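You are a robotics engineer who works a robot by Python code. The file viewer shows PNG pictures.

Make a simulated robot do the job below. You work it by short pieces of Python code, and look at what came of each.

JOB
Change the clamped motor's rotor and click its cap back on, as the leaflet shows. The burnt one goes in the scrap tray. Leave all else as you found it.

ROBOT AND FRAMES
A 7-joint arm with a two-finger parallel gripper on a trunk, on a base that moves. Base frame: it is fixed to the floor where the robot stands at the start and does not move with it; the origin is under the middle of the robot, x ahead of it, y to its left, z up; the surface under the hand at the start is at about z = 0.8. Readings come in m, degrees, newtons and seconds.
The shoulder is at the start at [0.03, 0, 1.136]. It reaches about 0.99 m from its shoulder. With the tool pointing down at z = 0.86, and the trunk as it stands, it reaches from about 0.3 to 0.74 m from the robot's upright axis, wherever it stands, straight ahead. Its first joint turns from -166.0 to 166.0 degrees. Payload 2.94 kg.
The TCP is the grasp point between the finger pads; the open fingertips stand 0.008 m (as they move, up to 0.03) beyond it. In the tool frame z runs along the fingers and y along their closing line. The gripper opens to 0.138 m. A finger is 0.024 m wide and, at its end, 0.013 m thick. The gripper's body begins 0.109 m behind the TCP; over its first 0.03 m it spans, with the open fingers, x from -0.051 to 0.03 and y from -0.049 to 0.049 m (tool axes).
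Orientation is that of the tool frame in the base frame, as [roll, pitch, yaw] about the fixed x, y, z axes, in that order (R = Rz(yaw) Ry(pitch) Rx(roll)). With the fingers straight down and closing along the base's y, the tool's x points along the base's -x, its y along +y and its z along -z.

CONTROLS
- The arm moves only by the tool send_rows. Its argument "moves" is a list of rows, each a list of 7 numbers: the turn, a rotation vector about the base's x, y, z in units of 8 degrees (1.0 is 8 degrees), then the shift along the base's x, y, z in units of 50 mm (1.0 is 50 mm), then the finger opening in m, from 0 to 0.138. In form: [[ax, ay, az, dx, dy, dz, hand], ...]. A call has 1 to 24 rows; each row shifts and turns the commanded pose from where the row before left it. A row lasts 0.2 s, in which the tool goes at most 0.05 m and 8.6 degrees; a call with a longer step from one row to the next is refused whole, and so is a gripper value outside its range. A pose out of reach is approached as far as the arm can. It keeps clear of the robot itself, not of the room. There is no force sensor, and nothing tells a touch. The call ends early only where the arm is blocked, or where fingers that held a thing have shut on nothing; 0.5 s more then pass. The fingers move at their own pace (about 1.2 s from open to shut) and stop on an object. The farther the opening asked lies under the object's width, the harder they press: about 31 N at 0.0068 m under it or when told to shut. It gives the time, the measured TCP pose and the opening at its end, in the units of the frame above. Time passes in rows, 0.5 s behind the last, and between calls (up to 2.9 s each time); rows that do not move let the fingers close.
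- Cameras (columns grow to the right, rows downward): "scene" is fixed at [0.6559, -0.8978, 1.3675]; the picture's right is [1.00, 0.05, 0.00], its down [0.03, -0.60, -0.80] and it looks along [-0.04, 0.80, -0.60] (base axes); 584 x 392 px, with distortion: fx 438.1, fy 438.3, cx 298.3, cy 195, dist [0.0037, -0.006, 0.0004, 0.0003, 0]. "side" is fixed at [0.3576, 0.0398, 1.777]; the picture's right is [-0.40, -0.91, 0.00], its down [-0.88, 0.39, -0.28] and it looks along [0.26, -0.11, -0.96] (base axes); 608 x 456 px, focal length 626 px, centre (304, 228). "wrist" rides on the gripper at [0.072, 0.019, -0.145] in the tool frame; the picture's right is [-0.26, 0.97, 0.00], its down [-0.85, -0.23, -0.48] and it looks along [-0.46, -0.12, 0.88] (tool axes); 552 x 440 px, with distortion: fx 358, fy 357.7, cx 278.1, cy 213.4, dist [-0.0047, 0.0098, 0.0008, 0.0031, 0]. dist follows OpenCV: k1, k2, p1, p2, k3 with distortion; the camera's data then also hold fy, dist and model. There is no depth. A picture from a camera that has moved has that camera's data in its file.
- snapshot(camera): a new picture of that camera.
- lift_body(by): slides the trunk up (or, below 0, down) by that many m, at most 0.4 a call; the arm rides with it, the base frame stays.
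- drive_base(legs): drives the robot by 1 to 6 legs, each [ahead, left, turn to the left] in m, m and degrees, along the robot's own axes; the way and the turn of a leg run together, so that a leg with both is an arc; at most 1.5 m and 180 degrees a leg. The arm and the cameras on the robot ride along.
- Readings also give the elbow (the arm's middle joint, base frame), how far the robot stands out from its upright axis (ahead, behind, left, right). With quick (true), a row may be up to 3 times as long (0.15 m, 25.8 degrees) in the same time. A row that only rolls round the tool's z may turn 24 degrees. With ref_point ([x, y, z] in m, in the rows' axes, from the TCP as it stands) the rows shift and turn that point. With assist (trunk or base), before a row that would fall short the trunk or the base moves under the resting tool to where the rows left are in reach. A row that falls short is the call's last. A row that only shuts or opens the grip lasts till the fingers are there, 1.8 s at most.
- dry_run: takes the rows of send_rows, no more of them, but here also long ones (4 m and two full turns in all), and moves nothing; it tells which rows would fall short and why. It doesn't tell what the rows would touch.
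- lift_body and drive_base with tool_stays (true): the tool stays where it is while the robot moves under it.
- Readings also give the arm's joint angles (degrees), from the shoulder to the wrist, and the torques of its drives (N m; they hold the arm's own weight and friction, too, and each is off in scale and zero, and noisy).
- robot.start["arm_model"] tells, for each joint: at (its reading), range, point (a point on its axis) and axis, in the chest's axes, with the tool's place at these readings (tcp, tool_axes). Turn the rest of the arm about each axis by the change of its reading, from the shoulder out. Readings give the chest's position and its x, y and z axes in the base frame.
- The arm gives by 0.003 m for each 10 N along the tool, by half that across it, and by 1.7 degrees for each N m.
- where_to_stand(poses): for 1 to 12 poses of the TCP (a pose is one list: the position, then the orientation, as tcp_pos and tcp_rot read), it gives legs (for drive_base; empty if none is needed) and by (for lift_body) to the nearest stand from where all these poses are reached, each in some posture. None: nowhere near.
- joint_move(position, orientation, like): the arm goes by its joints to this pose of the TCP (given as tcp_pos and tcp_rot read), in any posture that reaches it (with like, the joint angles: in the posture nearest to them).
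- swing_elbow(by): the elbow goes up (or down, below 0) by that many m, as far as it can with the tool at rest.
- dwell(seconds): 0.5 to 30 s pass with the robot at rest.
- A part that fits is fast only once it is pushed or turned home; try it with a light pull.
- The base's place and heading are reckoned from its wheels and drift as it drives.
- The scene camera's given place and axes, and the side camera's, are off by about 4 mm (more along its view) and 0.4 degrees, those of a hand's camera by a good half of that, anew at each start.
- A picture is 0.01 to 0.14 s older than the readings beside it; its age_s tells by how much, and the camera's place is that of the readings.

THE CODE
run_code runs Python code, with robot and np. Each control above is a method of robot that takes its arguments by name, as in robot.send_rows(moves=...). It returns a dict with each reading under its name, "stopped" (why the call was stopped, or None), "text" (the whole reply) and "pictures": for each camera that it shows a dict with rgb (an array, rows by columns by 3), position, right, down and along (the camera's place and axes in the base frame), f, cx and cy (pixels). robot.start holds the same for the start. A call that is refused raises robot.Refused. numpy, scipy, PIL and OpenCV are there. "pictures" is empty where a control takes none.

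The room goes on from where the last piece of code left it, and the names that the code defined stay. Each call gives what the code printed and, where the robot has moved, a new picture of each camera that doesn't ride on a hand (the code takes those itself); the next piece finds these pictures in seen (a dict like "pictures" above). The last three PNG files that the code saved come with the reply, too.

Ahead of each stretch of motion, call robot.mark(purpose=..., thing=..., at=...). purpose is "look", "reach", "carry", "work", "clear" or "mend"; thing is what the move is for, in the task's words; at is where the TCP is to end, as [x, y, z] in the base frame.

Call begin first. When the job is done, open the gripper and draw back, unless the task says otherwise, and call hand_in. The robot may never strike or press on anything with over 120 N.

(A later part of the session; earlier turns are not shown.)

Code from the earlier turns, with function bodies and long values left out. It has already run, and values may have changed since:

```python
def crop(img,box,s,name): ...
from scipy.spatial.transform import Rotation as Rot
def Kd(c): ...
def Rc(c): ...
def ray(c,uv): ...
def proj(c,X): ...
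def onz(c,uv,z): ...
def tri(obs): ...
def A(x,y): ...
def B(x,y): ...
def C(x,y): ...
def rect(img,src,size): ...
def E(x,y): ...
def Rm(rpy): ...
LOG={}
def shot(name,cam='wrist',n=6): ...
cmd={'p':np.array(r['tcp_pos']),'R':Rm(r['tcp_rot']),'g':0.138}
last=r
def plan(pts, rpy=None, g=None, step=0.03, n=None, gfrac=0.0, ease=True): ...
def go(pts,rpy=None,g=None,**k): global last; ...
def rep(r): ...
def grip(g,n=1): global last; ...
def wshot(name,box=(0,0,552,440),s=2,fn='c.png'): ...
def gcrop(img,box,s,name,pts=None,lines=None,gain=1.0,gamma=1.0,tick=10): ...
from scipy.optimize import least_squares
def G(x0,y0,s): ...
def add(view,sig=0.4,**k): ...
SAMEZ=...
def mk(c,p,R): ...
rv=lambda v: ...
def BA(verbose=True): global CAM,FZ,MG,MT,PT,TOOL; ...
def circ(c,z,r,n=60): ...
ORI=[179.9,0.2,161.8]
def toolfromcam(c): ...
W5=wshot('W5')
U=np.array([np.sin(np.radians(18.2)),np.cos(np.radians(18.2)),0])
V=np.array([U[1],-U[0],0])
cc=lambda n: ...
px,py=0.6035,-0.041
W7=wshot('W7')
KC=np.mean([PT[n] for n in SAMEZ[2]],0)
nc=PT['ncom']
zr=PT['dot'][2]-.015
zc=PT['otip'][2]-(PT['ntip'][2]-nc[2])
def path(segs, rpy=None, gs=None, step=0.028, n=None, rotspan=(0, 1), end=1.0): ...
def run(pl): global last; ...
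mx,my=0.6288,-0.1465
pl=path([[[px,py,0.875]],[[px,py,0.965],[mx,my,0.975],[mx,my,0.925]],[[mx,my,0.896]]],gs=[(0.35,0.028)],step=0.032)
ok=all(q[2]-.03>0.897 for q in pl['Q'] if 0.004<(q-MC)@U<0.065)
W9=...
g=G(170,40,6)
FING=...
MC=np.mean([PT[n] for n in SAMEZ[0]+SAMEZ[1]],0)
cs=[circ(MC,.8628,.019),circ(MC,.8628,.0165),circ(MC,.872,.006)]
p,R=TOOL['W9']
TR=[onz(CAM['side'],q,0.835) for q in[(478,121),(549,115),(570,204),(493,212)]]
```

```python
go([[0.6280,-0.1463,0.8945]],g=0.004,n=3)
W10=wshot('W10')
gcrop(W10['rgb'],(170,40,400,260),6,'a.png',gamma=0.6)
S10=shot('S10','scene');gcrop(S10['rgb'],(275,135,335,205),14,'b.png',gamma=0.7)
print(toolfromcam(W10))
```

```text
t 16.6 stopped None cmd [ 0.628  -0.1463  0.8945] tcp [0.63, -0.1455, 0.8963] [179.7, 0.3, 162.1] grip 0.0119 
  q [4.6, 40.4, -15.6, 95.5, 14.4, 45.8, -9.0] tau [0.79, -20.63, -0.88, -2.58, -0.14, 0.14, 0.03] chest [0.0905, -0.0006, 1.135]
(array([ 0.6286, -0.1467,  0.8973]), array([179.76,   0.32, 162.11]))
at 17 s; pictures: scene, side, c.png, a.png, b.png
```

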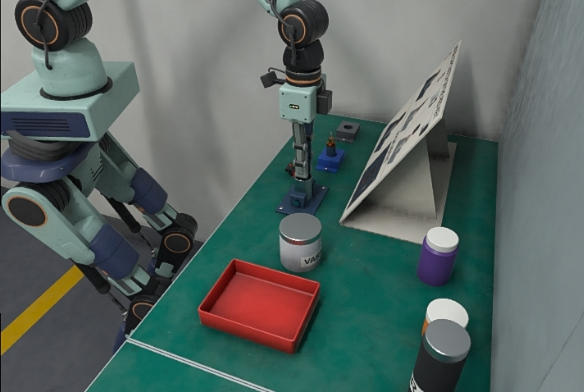

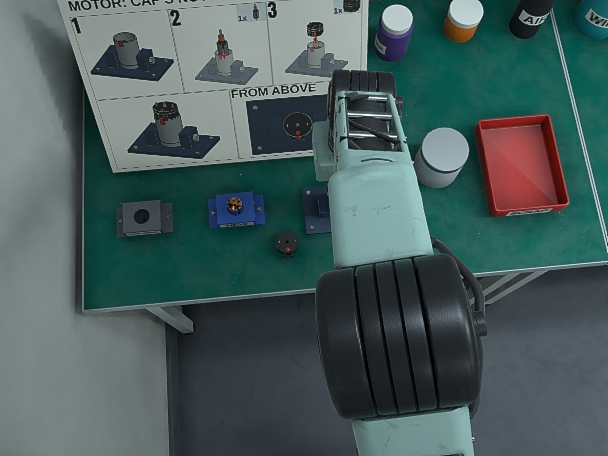

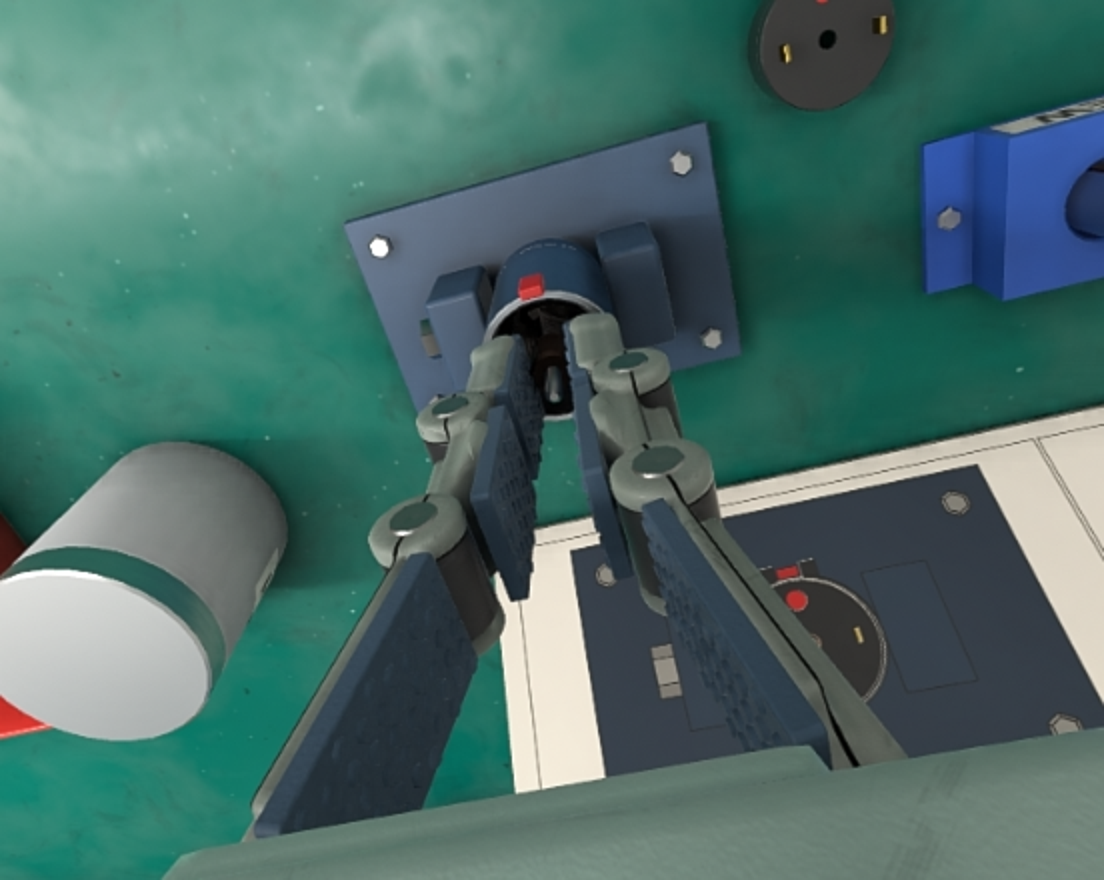

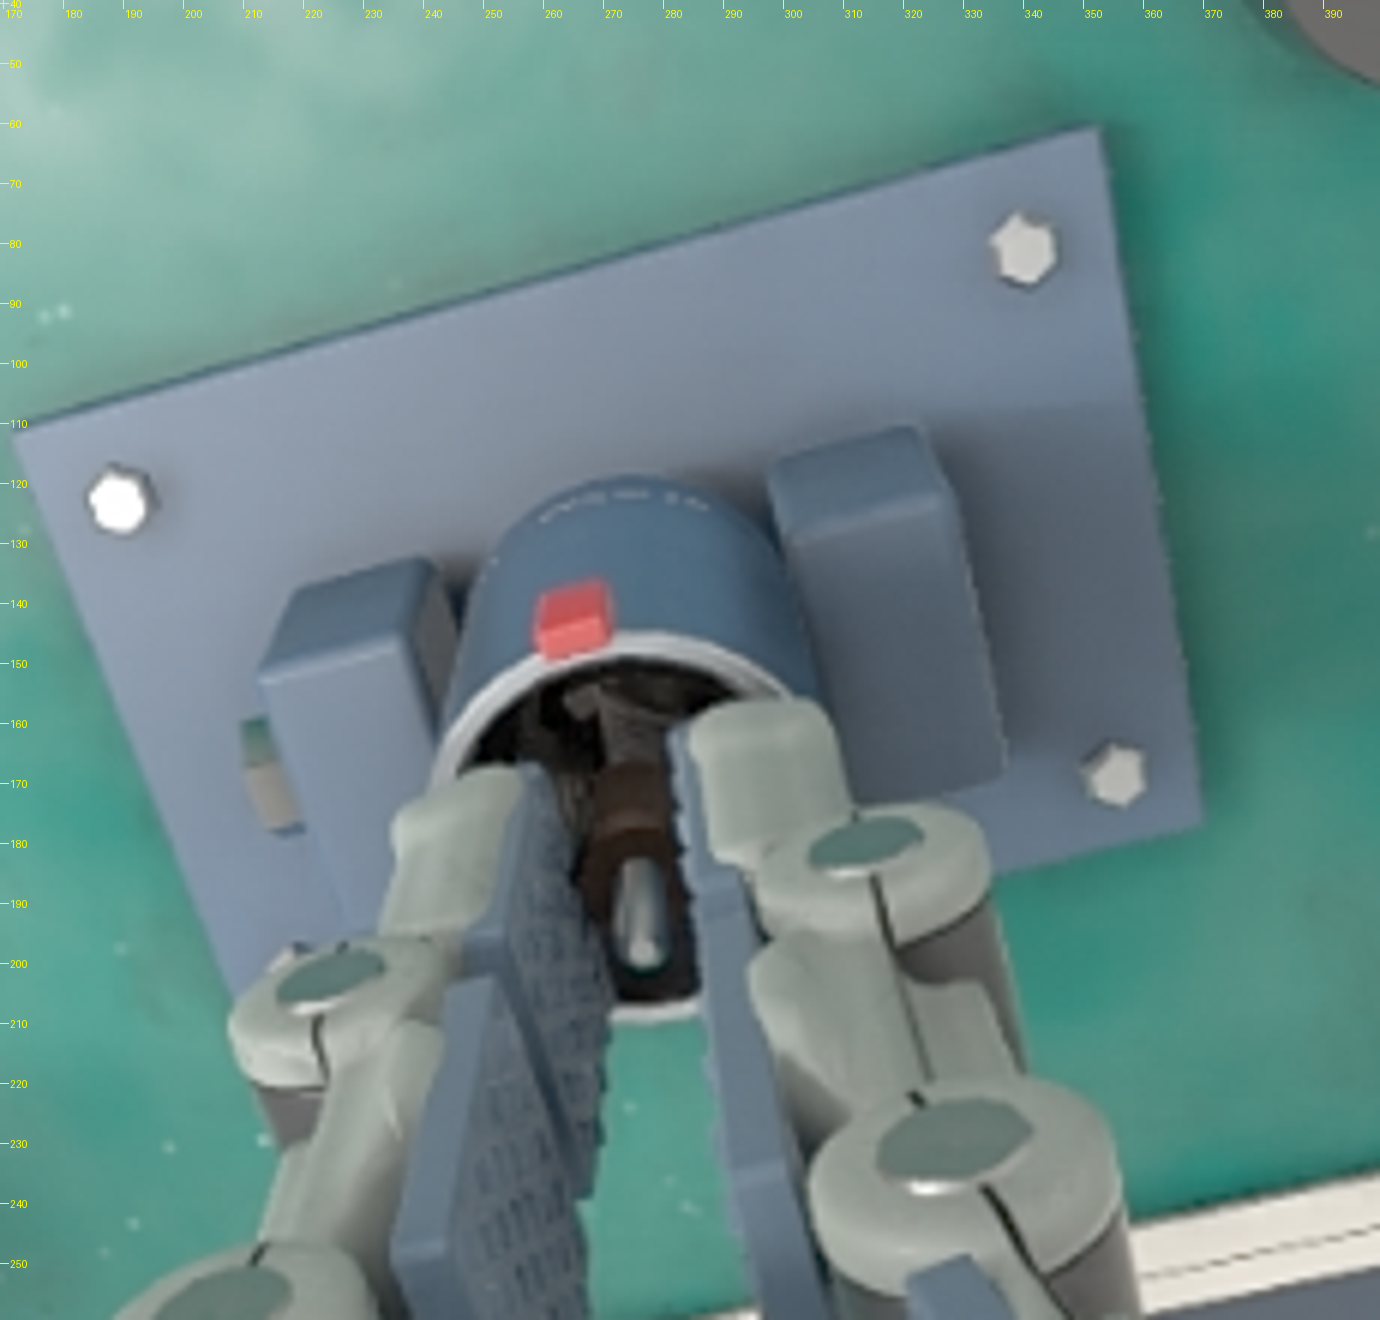

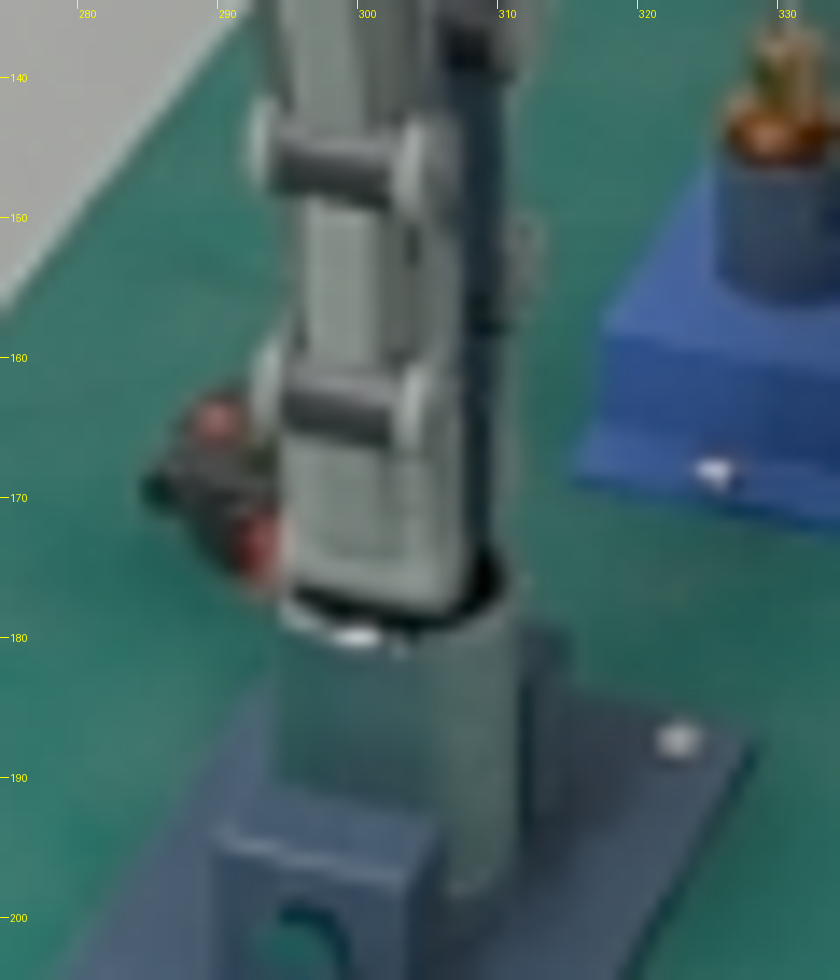

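```python
robot.mark(purpose='carry',thing="burnt rotor",at=[0.628,-0.1463,0.988])
go([[0.6280,-0.1461,0.988]],n=12)
W11=wshot('W11')
gcrop(W11['rgb'],(190,40,360,230),7,'a.png',gamma=0.5)
S11=shot('S11','scene');gcrop(S11['rgb'],(275,115,335,205),14,'b.png',gamma=0.7)
print(toolfromcam(W11))
```

```text
t 19.3 stopped None cmd [ 0.628  -0.1461  0.988 ] tcp [0.6285, -0.1459, 0.9867] [179.8, 0.3, 162.1] grip 0.0119 
  q [3.3, 32.5, -17.4, 92.1, 11.4, 56.9, -6.6] tau [0.21, -22.65, -1.05, -4.85, -0.02, 0.14, 0.06] chest [0.0908, -0.0007, 1.1349]
(array([ 0.6299, -0.1454,  0.9861]), array([179.74,   0.25, 162.02]))
at 19 s; pictures: scene, side, c.png, a.png, b.png
```

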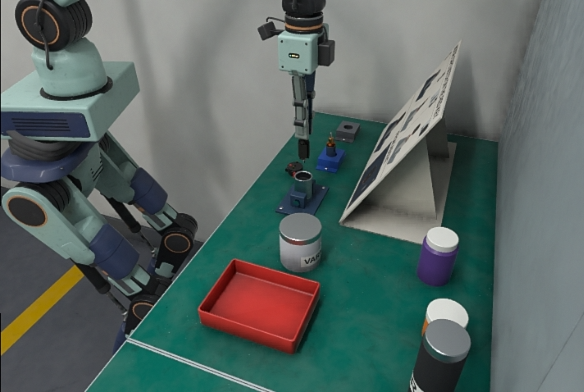

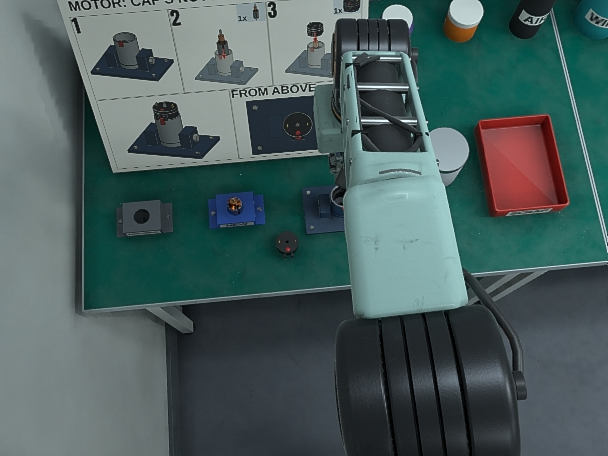

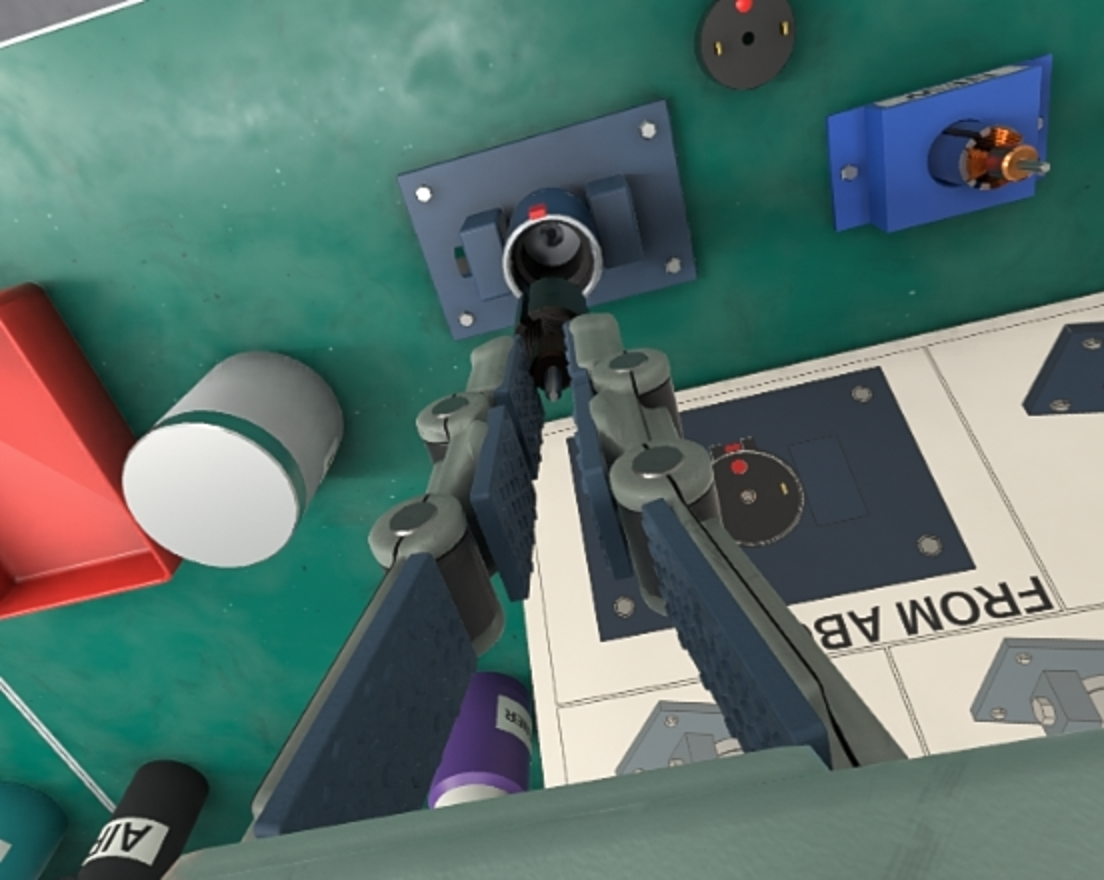

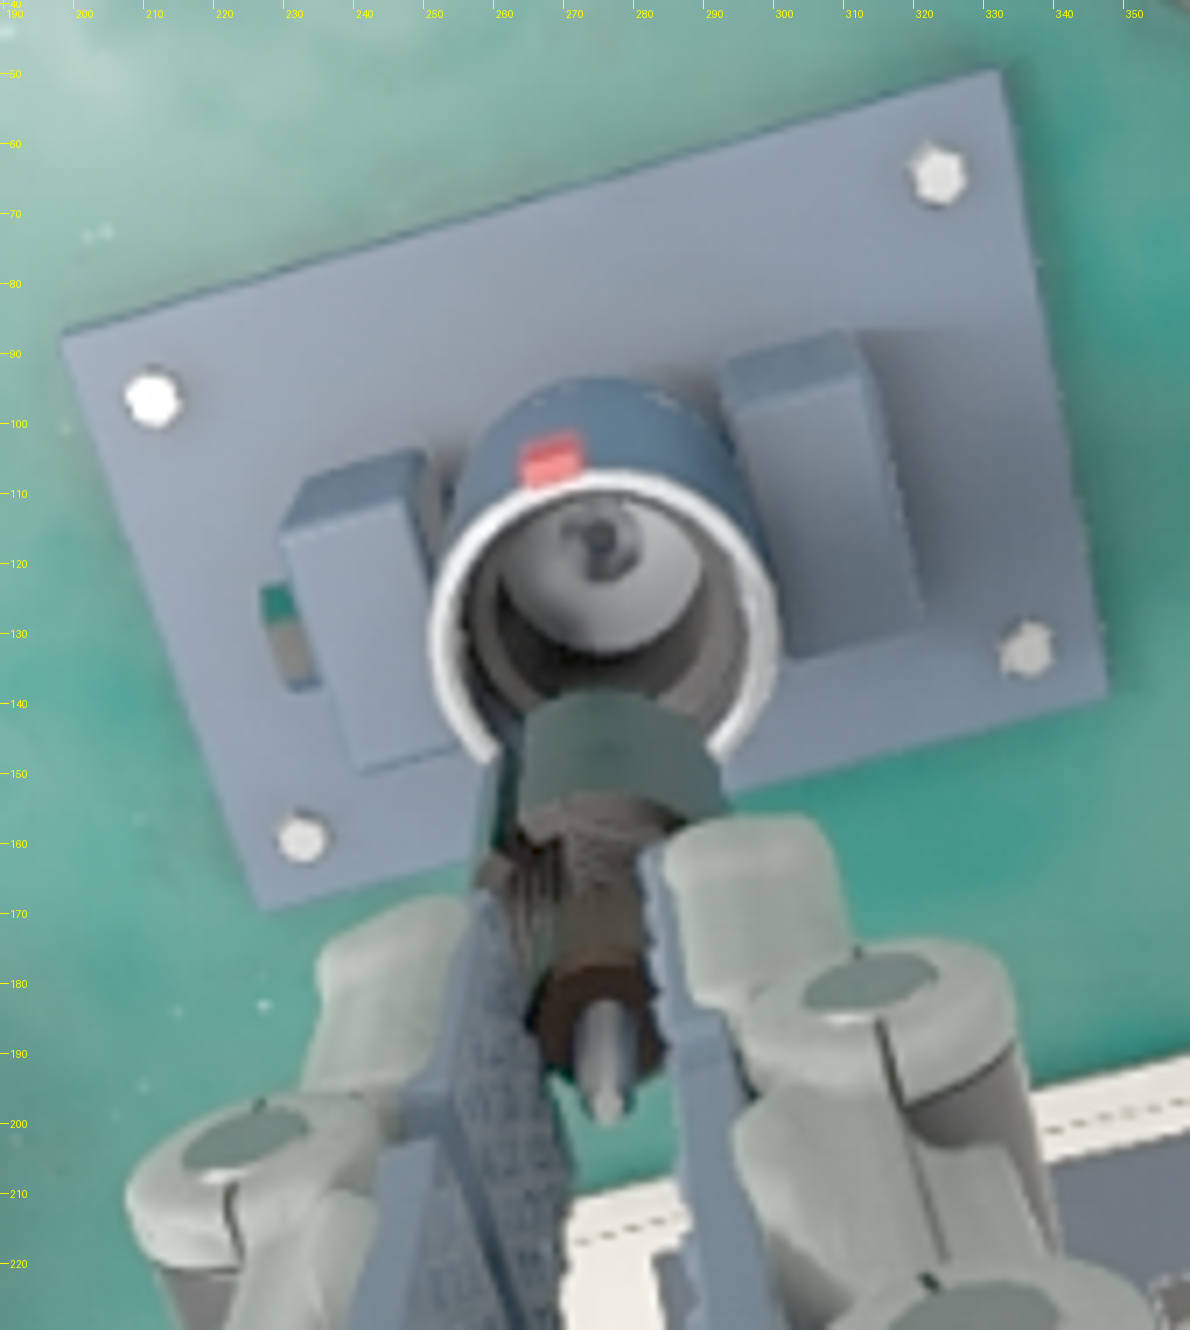

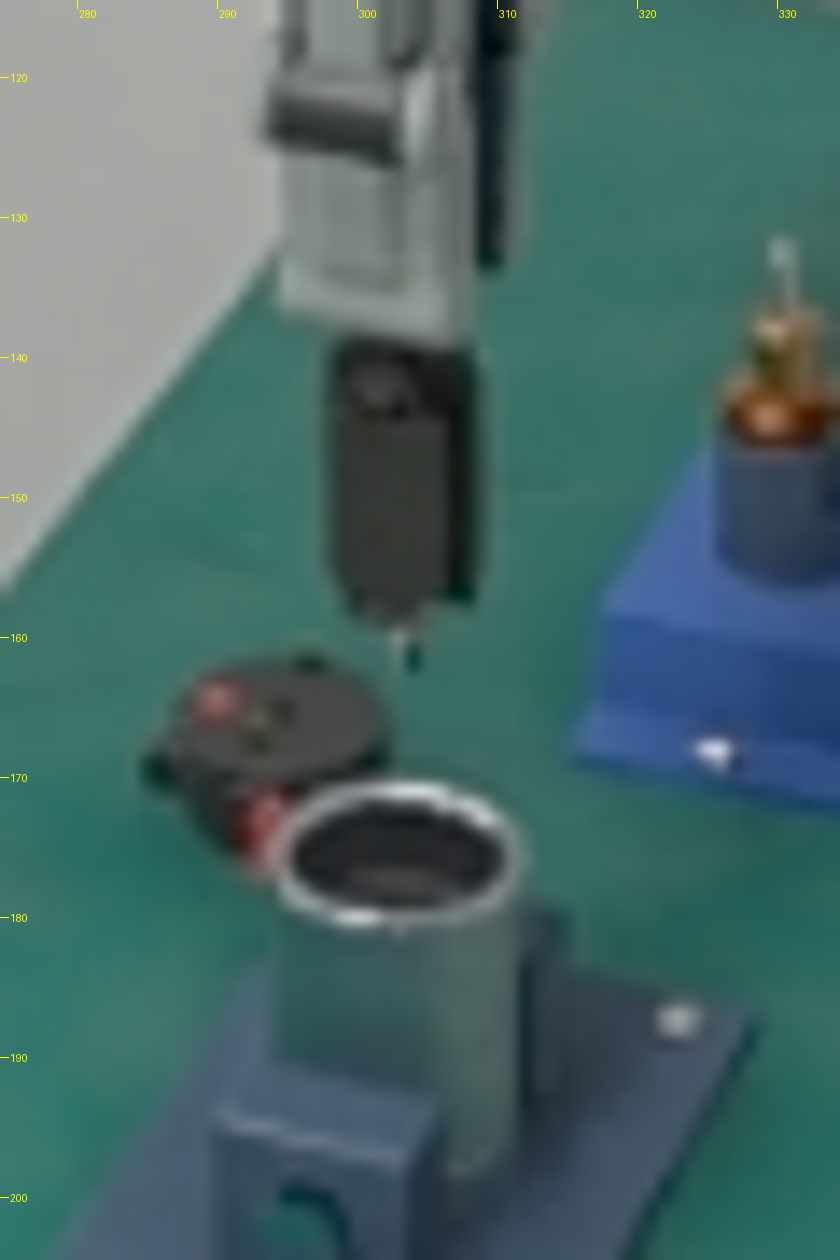

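```python
g=G(190,40,7)
add('W11',bNR=g(153,400),bNL=g(938,176),bFL=g(1027,649),bFR=g(302,839),pNR=g(60,338),pNL=g(1000,70),pFL=g(1109,696),pFR=g(261,912),s1=g(107,232),key=g(553,470),bb=C(850,173),kFR=C(887,232),kFL=C(1033,196),kNL=C(1042,66),s2=C(912,293),chole=C(748,38),ntip=C(1045,168))
BA()
MC=np.mean([PT[n] for n in SAMEZ[0]+SAMEZ[1]],0);print(MC,PT['otip'],PT['ntip'],PT['ncom'],PT['chole'])
p,R=TOOL['W11']
def onplane(c,uv,p0,n):
    o,v=ray(c,uv);return o+v*((p0-o)@n)/(v@n)
tip=onplane(CAM['scene'],G(275,115,14)(406,668),p,U);tipT=R.inv().apply(tip-p);print('old rotor tip in tool',tipT)
print('bearing',onz(CAM['W11'],g(599,539),.811))
TC=np.array([0.5707,-0.4416,0])
th=25
Rt=Rot.from_rotvec(-np.radians(th)*U)*Rm(ORI)
tgt=TC+0.03*V+[0,0,0.8045]-Rt.apply(tipT)
print(tgt,Rt.apply([0,0,1]))
pl=path([[[0.60,-0.25,1.0],[tgt[0],tgt[1]+0.01,1.01],[tgt[0],tgt[1],0.97],tgt]],Rt,step=0.04,rotspan=(0.15,0.9))
print(pl['Q']);print(robot.dry_run(moves=pl['rows'])['text'])
```

```text
cost 113.28170225417426 586 191
(array([ 0.2739,  1.0221,  0.117 , -0.268 ,  0.2843, -0.0007]), array([-0.6817,  0.1486,  1.7719,  0.1472,  0.1411, -0.1865]), array([ 0.2205, -0.4715, -1.1244, -0.0372,  0.1306,  0.096 ]), np.float64(11.6971745783083), np.float64(33.34273741430922), {'138': array([8.4, 1.5, 2. ]), '28': array([29.7, -0.6,  3.2]), '36': array([30.1,  0.1,  2.8]), '46': array([29.2,  0.8,  3.3]), '60': array([28.2,  0.6,  3.3])})
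W2 rms 0.19 {}
W1 rms 0.2 {}
W0 rms 0.21 {}
scene rms 0.3 {}
side rms 0.3 {'s1': array([-1.5,  0. ])}
W3 rms 0.19 {}
W4 rms 0.19 {}
W5 rms 0.29 {'kNR': array([-0.4,  1.2])}
W6 rms 0.17 {}
W7 rms 0.33 {}
W9 rms 0.15 {}
W11 rms 0.28 {}
fing rms 0.53 {2: array([-0.2, -1. ]), 3: array([-0.2,  1.2]), 5: array([-0.8, -1.1]), 7: array([ 0.3, -1.5]), 10: array([0.9, 0.9]), 18: array([0.5, 0.9])}
W2 [ 0.6292 -0.1478  0.9548] [-179.73   -0.38  161.64]
W1 [ 0.5541 -0.216   1.0046] [-179.96   -0.02  179.81]
W0 [ 0.464  -0.2147  1.0048] [-179.96   -0.05  179.81]
W3 [ 0.6272 -0.1448  0.8968] [-179.95    0.07  161.59]
W4 [ 0.627  -0.1454  0.8978] [-179.86   -0.1   161.58]
W5 [ 0.6293 -0.146   0.9487] [-179.91    0.06  161.61]
W6 [ 0.6036 -0.0412  0.8479] [179.78  -0.03 162.04]
W7 [ 0.6045 -0.0411  0.8388] [179.92  -0.02 162.06]
W9 [ 0.6291 -0.1459  0.897 ] [179.76   0.15 162.06]
W11 [ 0.6293 -0.1461  0.9868] [179.84   0.29 162.12]
[ 0.6279 -0.1456  0.8064] [ 0.6281 -0.1459  0.8868] [0.6863 0.0118 0.8808] [0.6871 0.0121 0.8671] [ 0.6053 -0.0419  0.8233]
old rotor tip in tool [ 0.     -0.0002  0.0908]
bearing [ 0.6283 -0.1462  0.811 ]
[ 0.5625 -0.4388  0.8866] [ 0.405  -0.1313 -0.9048]
[[ 0.628  -0.1461  0.988 ]
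 [ 0.6275 -0.148   0.9882]
 [ 0.6258 -0.1542  0.9889]
 [ 0.6229 -0.1655  0.9901]
 [ 0.6187 -0.1821  0.9917]
 [ 0.6134 -0.2037  0.9935]
 [ 0.6071 -0.2298  0.9952]
 [ 0.6002 -0.2595  0.9964]
 [ 0.5929 -0.2917  0.9965]
 [ 0.5855 -0.3252  0.995 ]
 [ 0.5783 -0.3586  0.9907]
 [ 0.5718 -0.3898  0.9822]
 [ 0.5667 -0.4155  0.9669]
 [ 0.5638 -0.4309  0.9454]
 [ 0.5628 -0.4368  0.9239]
 [ 0.5626 -0.4384  0.9069]
 [ 0.5625 -0.4388  0.8951]
 [ 0.5625 -0.4388  0.8886]
 [ 0.5625 -0.4388  0.8866]]
every row is in reach
at 19 s; pictures: scene, side
```

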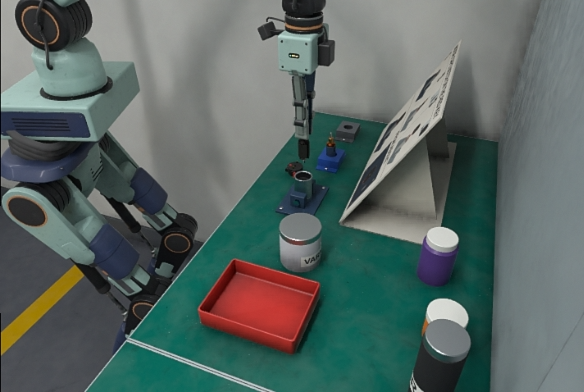

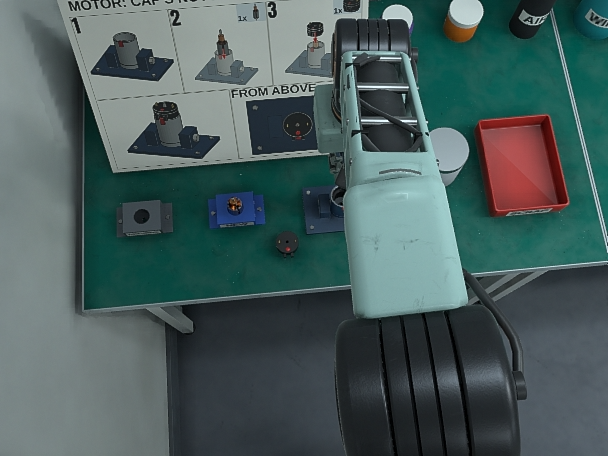

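```python
robot.mark(purpose='carry',thing="burnt rotor",at=[float(x) for x in tgt])
run(pl)
W12=wshot('W12')
S12=shot('S12','scene');gcrop(S12['rgb'],(170,190,340,370),6,'b.png',gamma=0.7)
```

```text
t 23.2 stopped None cmd [ 0.5625 -0.4388  0.8866] tcp [0.5639, -0.4382, 0.887] [-179.9, 25.0, 161.9] grip 0.0119 
  q [49.2, 42.7, -1.2, 96.7, 36.8, 23.3, -64.1] tau [-0.57, -23.89, 0.14, -3.59, 0.12, -0.14, 0.08] chest [0.0905, -0.0006, 1.1352]
at 23 s; pictures: scene, side, c.png, b.png
```

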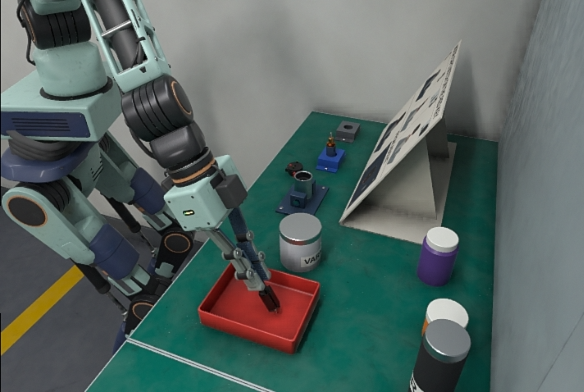

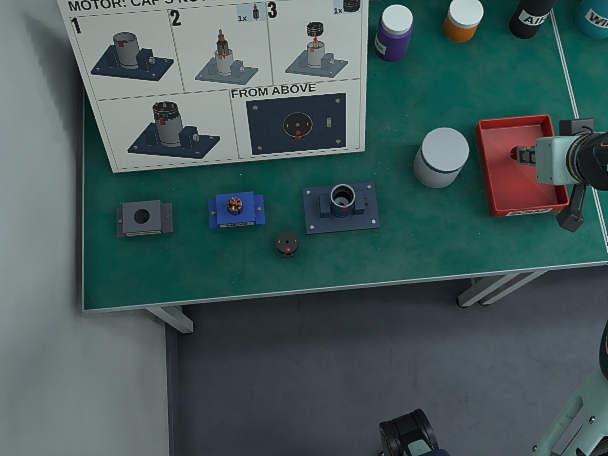

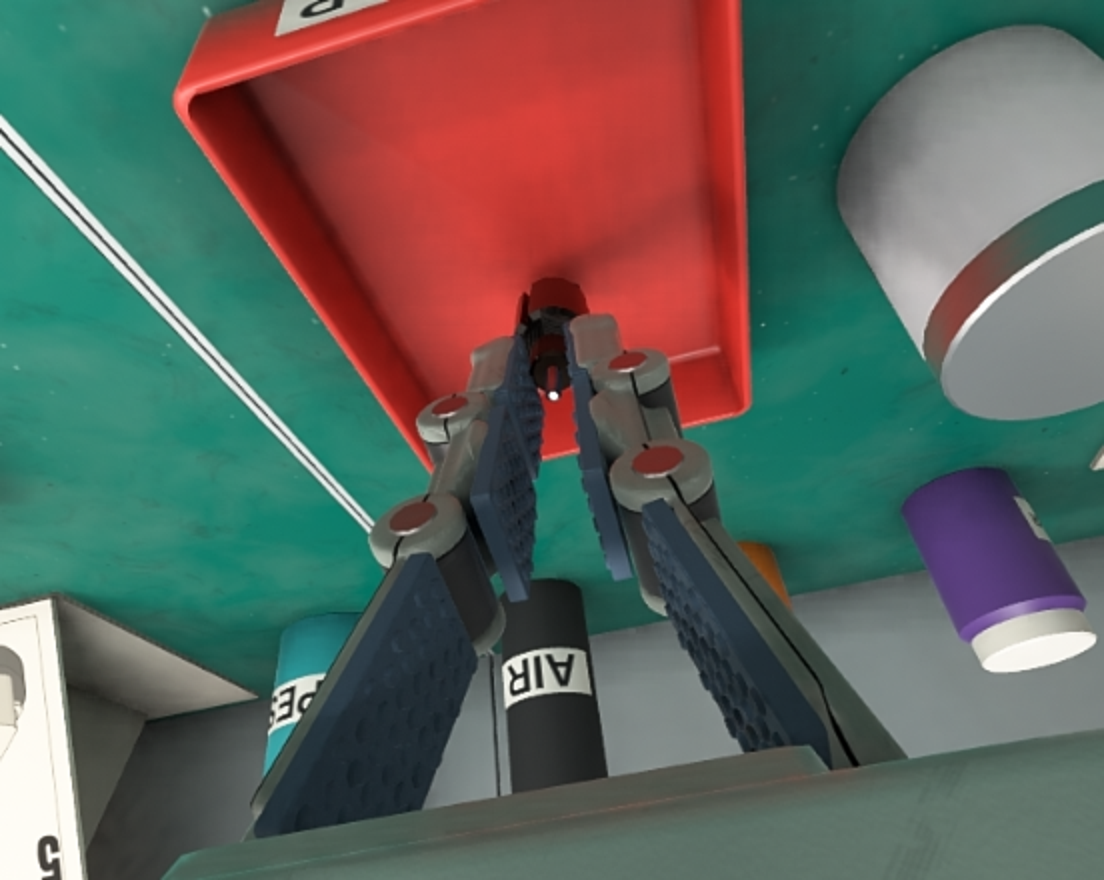

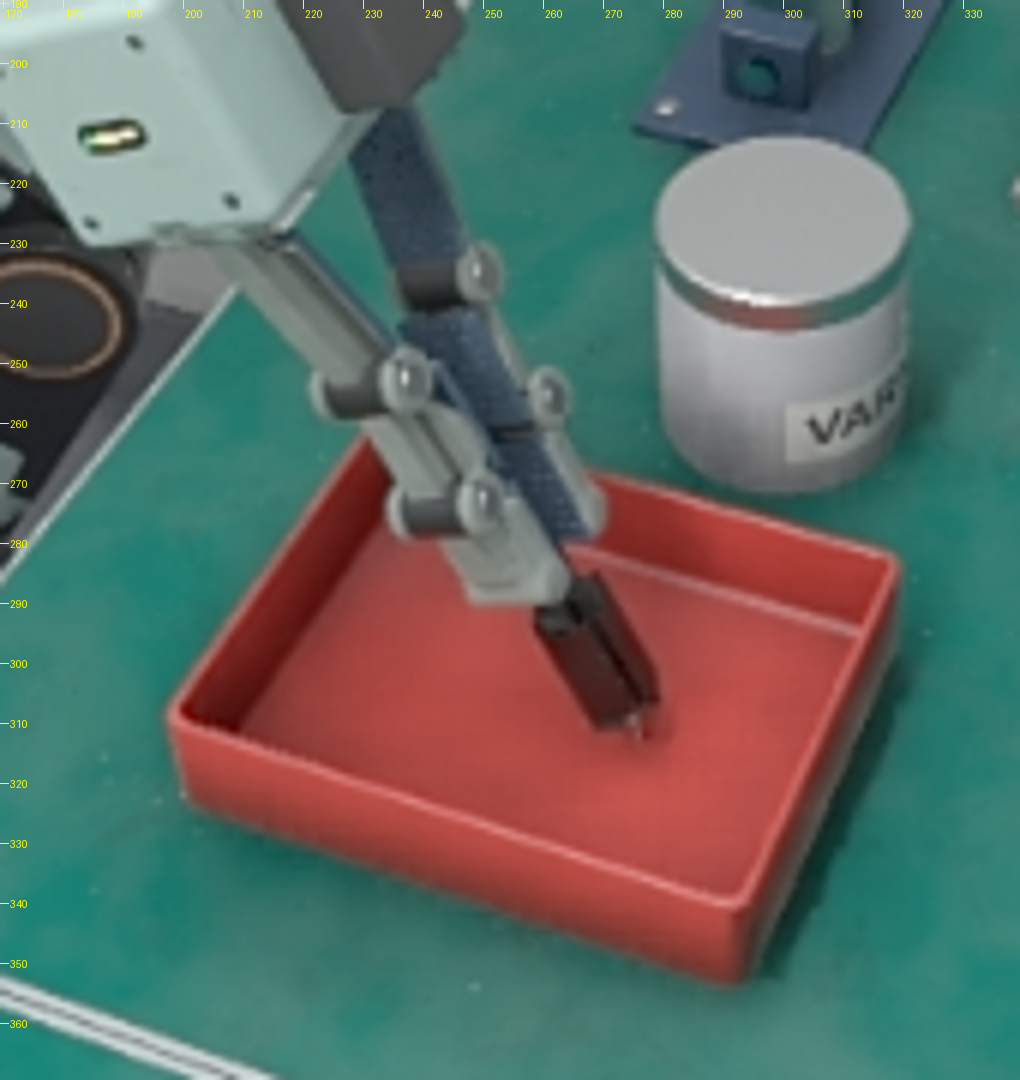

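```python
from scipy.ndimage import map_coordinates
KC=np.mean([PT[n] for n in SAMEZ[2]],0);print(KC)
def frame(a):
    e1=np.cross(a,[0,1,0]);e1/=np.linalg.norm(e1);return e1,np.cross(a,e1)
def ring(c0,a,s,r,n=48):
    e1,e2=frame(a);t=np.linspace(0,2*np.pi,n);return c0+s*a+r*(np.cos(t)[:,None]*e1+np.sin(t)[:,None]*e2)
def sil(cam,c0,a,ss,r,side):
    d=cam['position']-c0;d=d-(d@a)*a;D=np.linalg.norm(d);d/=D;e=np.cross(a,d)
    k=r/D;return np.array([c0+s*a+r*(k*d+side*np.sqrt(1-k*k)*e) for s in ss])
def edges(cam,img,X,w=2.0):
    uv=proj(cam,X);t=uv[-1]-uv[0];t/=np.linalg.norm(t);nn=np.array([-t[1],t[0]]);o=np.arange(-w-.5,w+.51,.1);out=[]
    for q in uv:
        if not(3<q[0]<img.shape[1]-4 and 3<q[1]<img.shape[0]-4): continue
        pr=0
        for dt in(-1,0,1):
            P_=q+dt*t+o[:,None]*nn;pr=pr+np.array([map_coordinates(img[...,k],[P_[:,1],P_[:,0]],order=3) for k in range(3)]).T/3
        gr=np.linalg.norm(pr[10:]-pr[:-10],axis=1);i=gr.argmax()
        if 0<i<len(gr)-1 and gr[i]>6: out.append(q+o[i+5]*nn)
    return out
def unit(v): v=np.array(v,float);return v/np.linalg.norm(v)
c0=PT['ncom'].copy();a=unit([-0.049,-0.008,1]);rad={'core':.0112,'com':.006,'sh':.002}
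spec=[(v,'core',np.linspace(-.038,-.023,7)) for v in('W6','W7','W5','W2','W11')]+[(v,'com',np.linspace(-.007,-.002,4)) for v in('W6','W7')]+[(v,'sh',np.linspace(.004,.012,6)) for v in('W6','W7','W11')]
E=[]
for v,k,ss in spec:
    for sd in(-1,1):
        E+=[(v,k,q) for q in edges(CAM[v],LOG[v]['rgb'],sil(CAM[v],c0,a,ss,rad[k],sd))]
def fr(x):
    c=c0+np.r_[x[:2],0]/1000;aa=unit([x[2]/57.3,x[3]/57.3,1]);rd=dict(zip(rad,x[4:]));res=[]
    for v,k,q in E:
        o,d=ray(CAM[v],q);n_=unit(np.cross(d,aa));res.append(abs((c-o)@n_)*1000-rd[k])
    return np.r_[res,x[:2]]
s=least_squares(fr,[0,0,-2.8,-.5,11.2,6,2],loss='soft_l1',f_scale=.15);print(s.x,len(E),np.std(s.fun))
NC=c0+np.r_[s.x[:2],0]/1000;NA=unit([s.x[2]/57.3,s.x[3]/57.3,1]);print(NC,NA,NC+NA*(KC[2]-NC[2])-KC)
def rotor_pts(c0,a): return np.vstack([ring(c0,a,-.0008,.006,24),ring(c0,a,-.02,.0112),ring(c0,a,.0135,.002,10)])
gcrop(W7['rgb'],(395,220,520,360),8,'a.png',gamma=0.7,pts=[q for v,k,q in E if v=='W7'],lines=[proj(CAM['W7'],ring(NC,NA,s_,r_)) for s_,r_ in((-.0008,.006),(-.02,.0112),(.0135,.002),(-.0455,.0112))])
gcrop(W11['rgb'],(450,45,535,110),12,'b.png',gamma=0.7,pts=[q for v,k,q in E if v=='W11'],lines=[proj(CAM['W11'],ring(NC,NA,s_,r_)) for s_,r_ in((-.0008,.006),(-.02,.0112),(.0135,.002),(-.0455,.0112))])
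```

```text
[0.6907 0.0125 0.822 ]
[-0.2557 -0.2009 -3.3386 -0.6022 11.3027  5.7813  1.9132] 102 0.3969070168524223
[0.6869 0.0119 0.8671] [-0.0582 -0.0105  0.9983] [-0.0013 -0.0001  0.0001]
at 23 s; pictures: a.png, b.png
```

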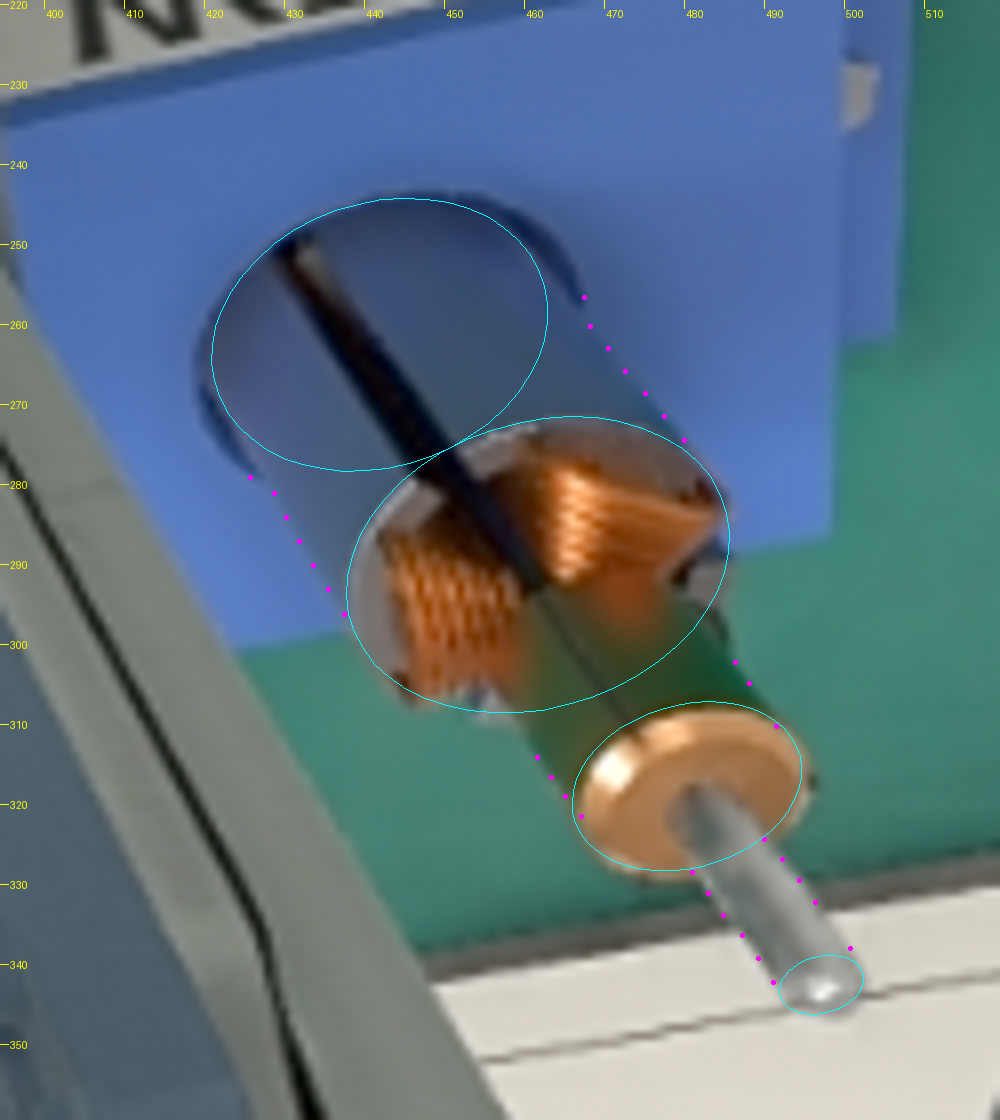

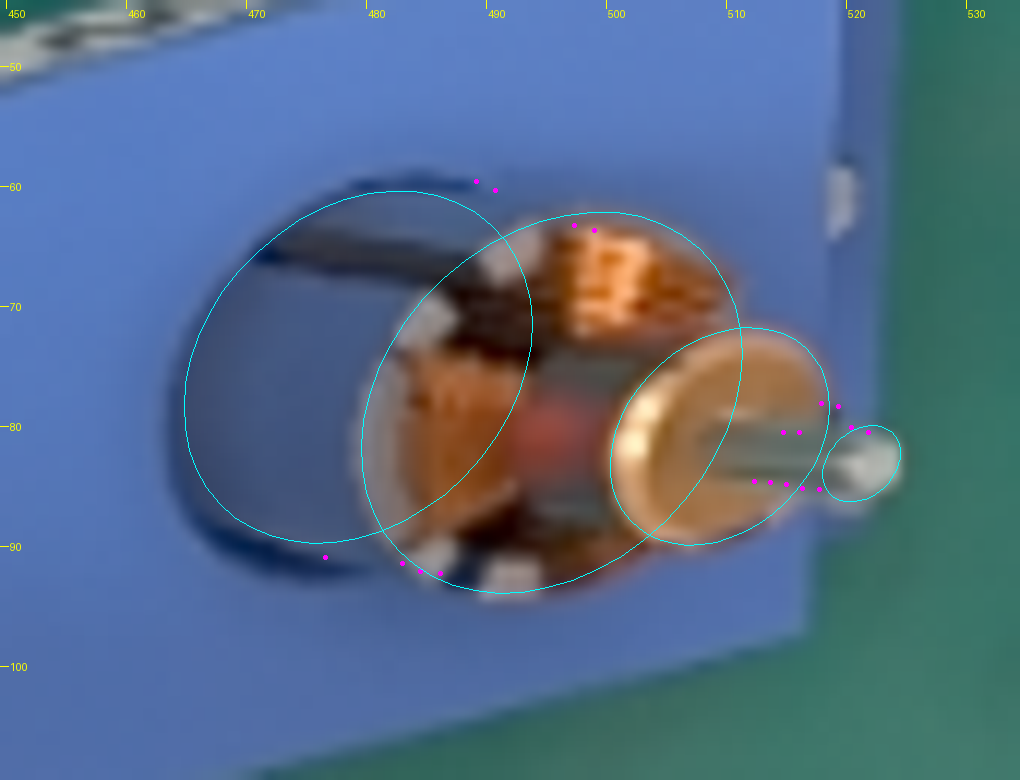

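```python
NC=np.array([0.687,0.012,0.8671]);NA=unit([-3.2/57.3,-0.45/57.3,1])
def lean(a): 
    ax=np.cross([0,0,1],a);return Rot.from_rotvec(unit(ax)*np.arcsin(np.linalg.norm(ax)))
RN=lean(NA)*Rm([180,0.1,161.8]);PN=NC+0.023*NA;print(PN,RN.as_euler('xyz',degrees=True))
robot.mark(purpose='clear',thing="burnt rotor",at=[float(x) for x in cmd['p']])
grip(0.03)
p=cmd['p']
pl=path([[p+[-0.015,0.005,0.11],[0.60,-0.30,0.98],PN+0.12*NA,PN+0.022*NA],[PN]],RN,step=0.045,rotspan=(0.03,0.7))
print(pl['Q'],np.linalg.norm(np.diff(pl['Q'],axis=0),axis=1).max())
robot.mark(purpose='reach',thing="new rotor",at=[float(x) for x in PN])
run(pl)
W13=wshot('W13')
gcrop(W13['rgb'],(190,70,370,230),7,'a.png',gamma=0.6)
S13=shot('S13','scene');gcrop(S13['rgb'],(300,105,360,180),14,'b.png',gamma=0.7)
print(toolfromcam(W13))
```

```text
[0.6857 0.0118 0.8901] [178.5733   2.9957 161.7614]
t 23.7 stopped None cmd [ 0.5625 -0.4388  0.8866] tcp [0.5632, -0.4386, 0.8866] [-179.9, 25.0, 161.9] grip 0.0302 
  q [49.3, 42.8, -1.1, 96.8, 36.9, 23.1, -64.2] tau [0.1, -24.77, 0.2, -3.76, 0.22, -0.18, 0.12] chest [0.0907, -0.0006, 1.1351]
[[ 0.5625 -0.4388  0.8866]
 [ 0.5623 -0.4387  0.8882]
 [ 0.5617 -0.4383  0.8935]
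 [ 0.5608 -0.4368  0.9029]
 [ 0.5602 -0.4326  0.9164]
 [ 0.5612 -0.4229  0.9324]
 [ 0.5647 -0.4057  0.9476]
 [ 0.5708 -0.3819  0.9597]
 [ 0.5787 -0.3531  0.9686]
 [ 0.5879 -0.3206  0.9748]
 [ 0.5979 -0.2855  0.979 ]
 [ 0.6085 -0.2487  0.9814]
 [ 0.6193 -0.2109  0.9822]
 [ 0.6301 -0.1732  0.9816]
 [ 0.6406 -0.1363  0.9794]
 [ 0.6506 -0.1012  0.9755]
 [ 0.6599 -0.0686  0.9698]
 [ 0.6682 -0.0396  0.9618]
 [ 0.6752 -0.0154  0.951 ]
 [ 0.6807  0.0021  0.9369]
 [ 0.6838  0.0106  0.9206]
 [ 0.6848  0.0117  0.9066]
 [ 0.6853  0.0118  0.897 ]
 [ 0.6856  0.0118  0.8917]
 [ 0.6857  0.0118  0.8901]] 0.03925767174246908
t 28.7 stopped None cmd [0.6857 0.0118 0.8901] tcp [0.6867, 0.0131, 0.8903] [178.6, 3.2, 161.8] grip 0.0302 
  q [-11.9, 43.8, -15.2, 90.1, 15.4, 44.7, 8.5] tau [-0.05, -25.48, -1.12, -3.53, 0.03, -0.1, 0.05] chest [0.0907, -0.0005, 1.1357]
(array([0.6864, 0.0125, 0.8902]), array([178.62,   3.02, 161.7 ]))
at 29 s; pictures: scene, side, c.png, a.png, b.png
```

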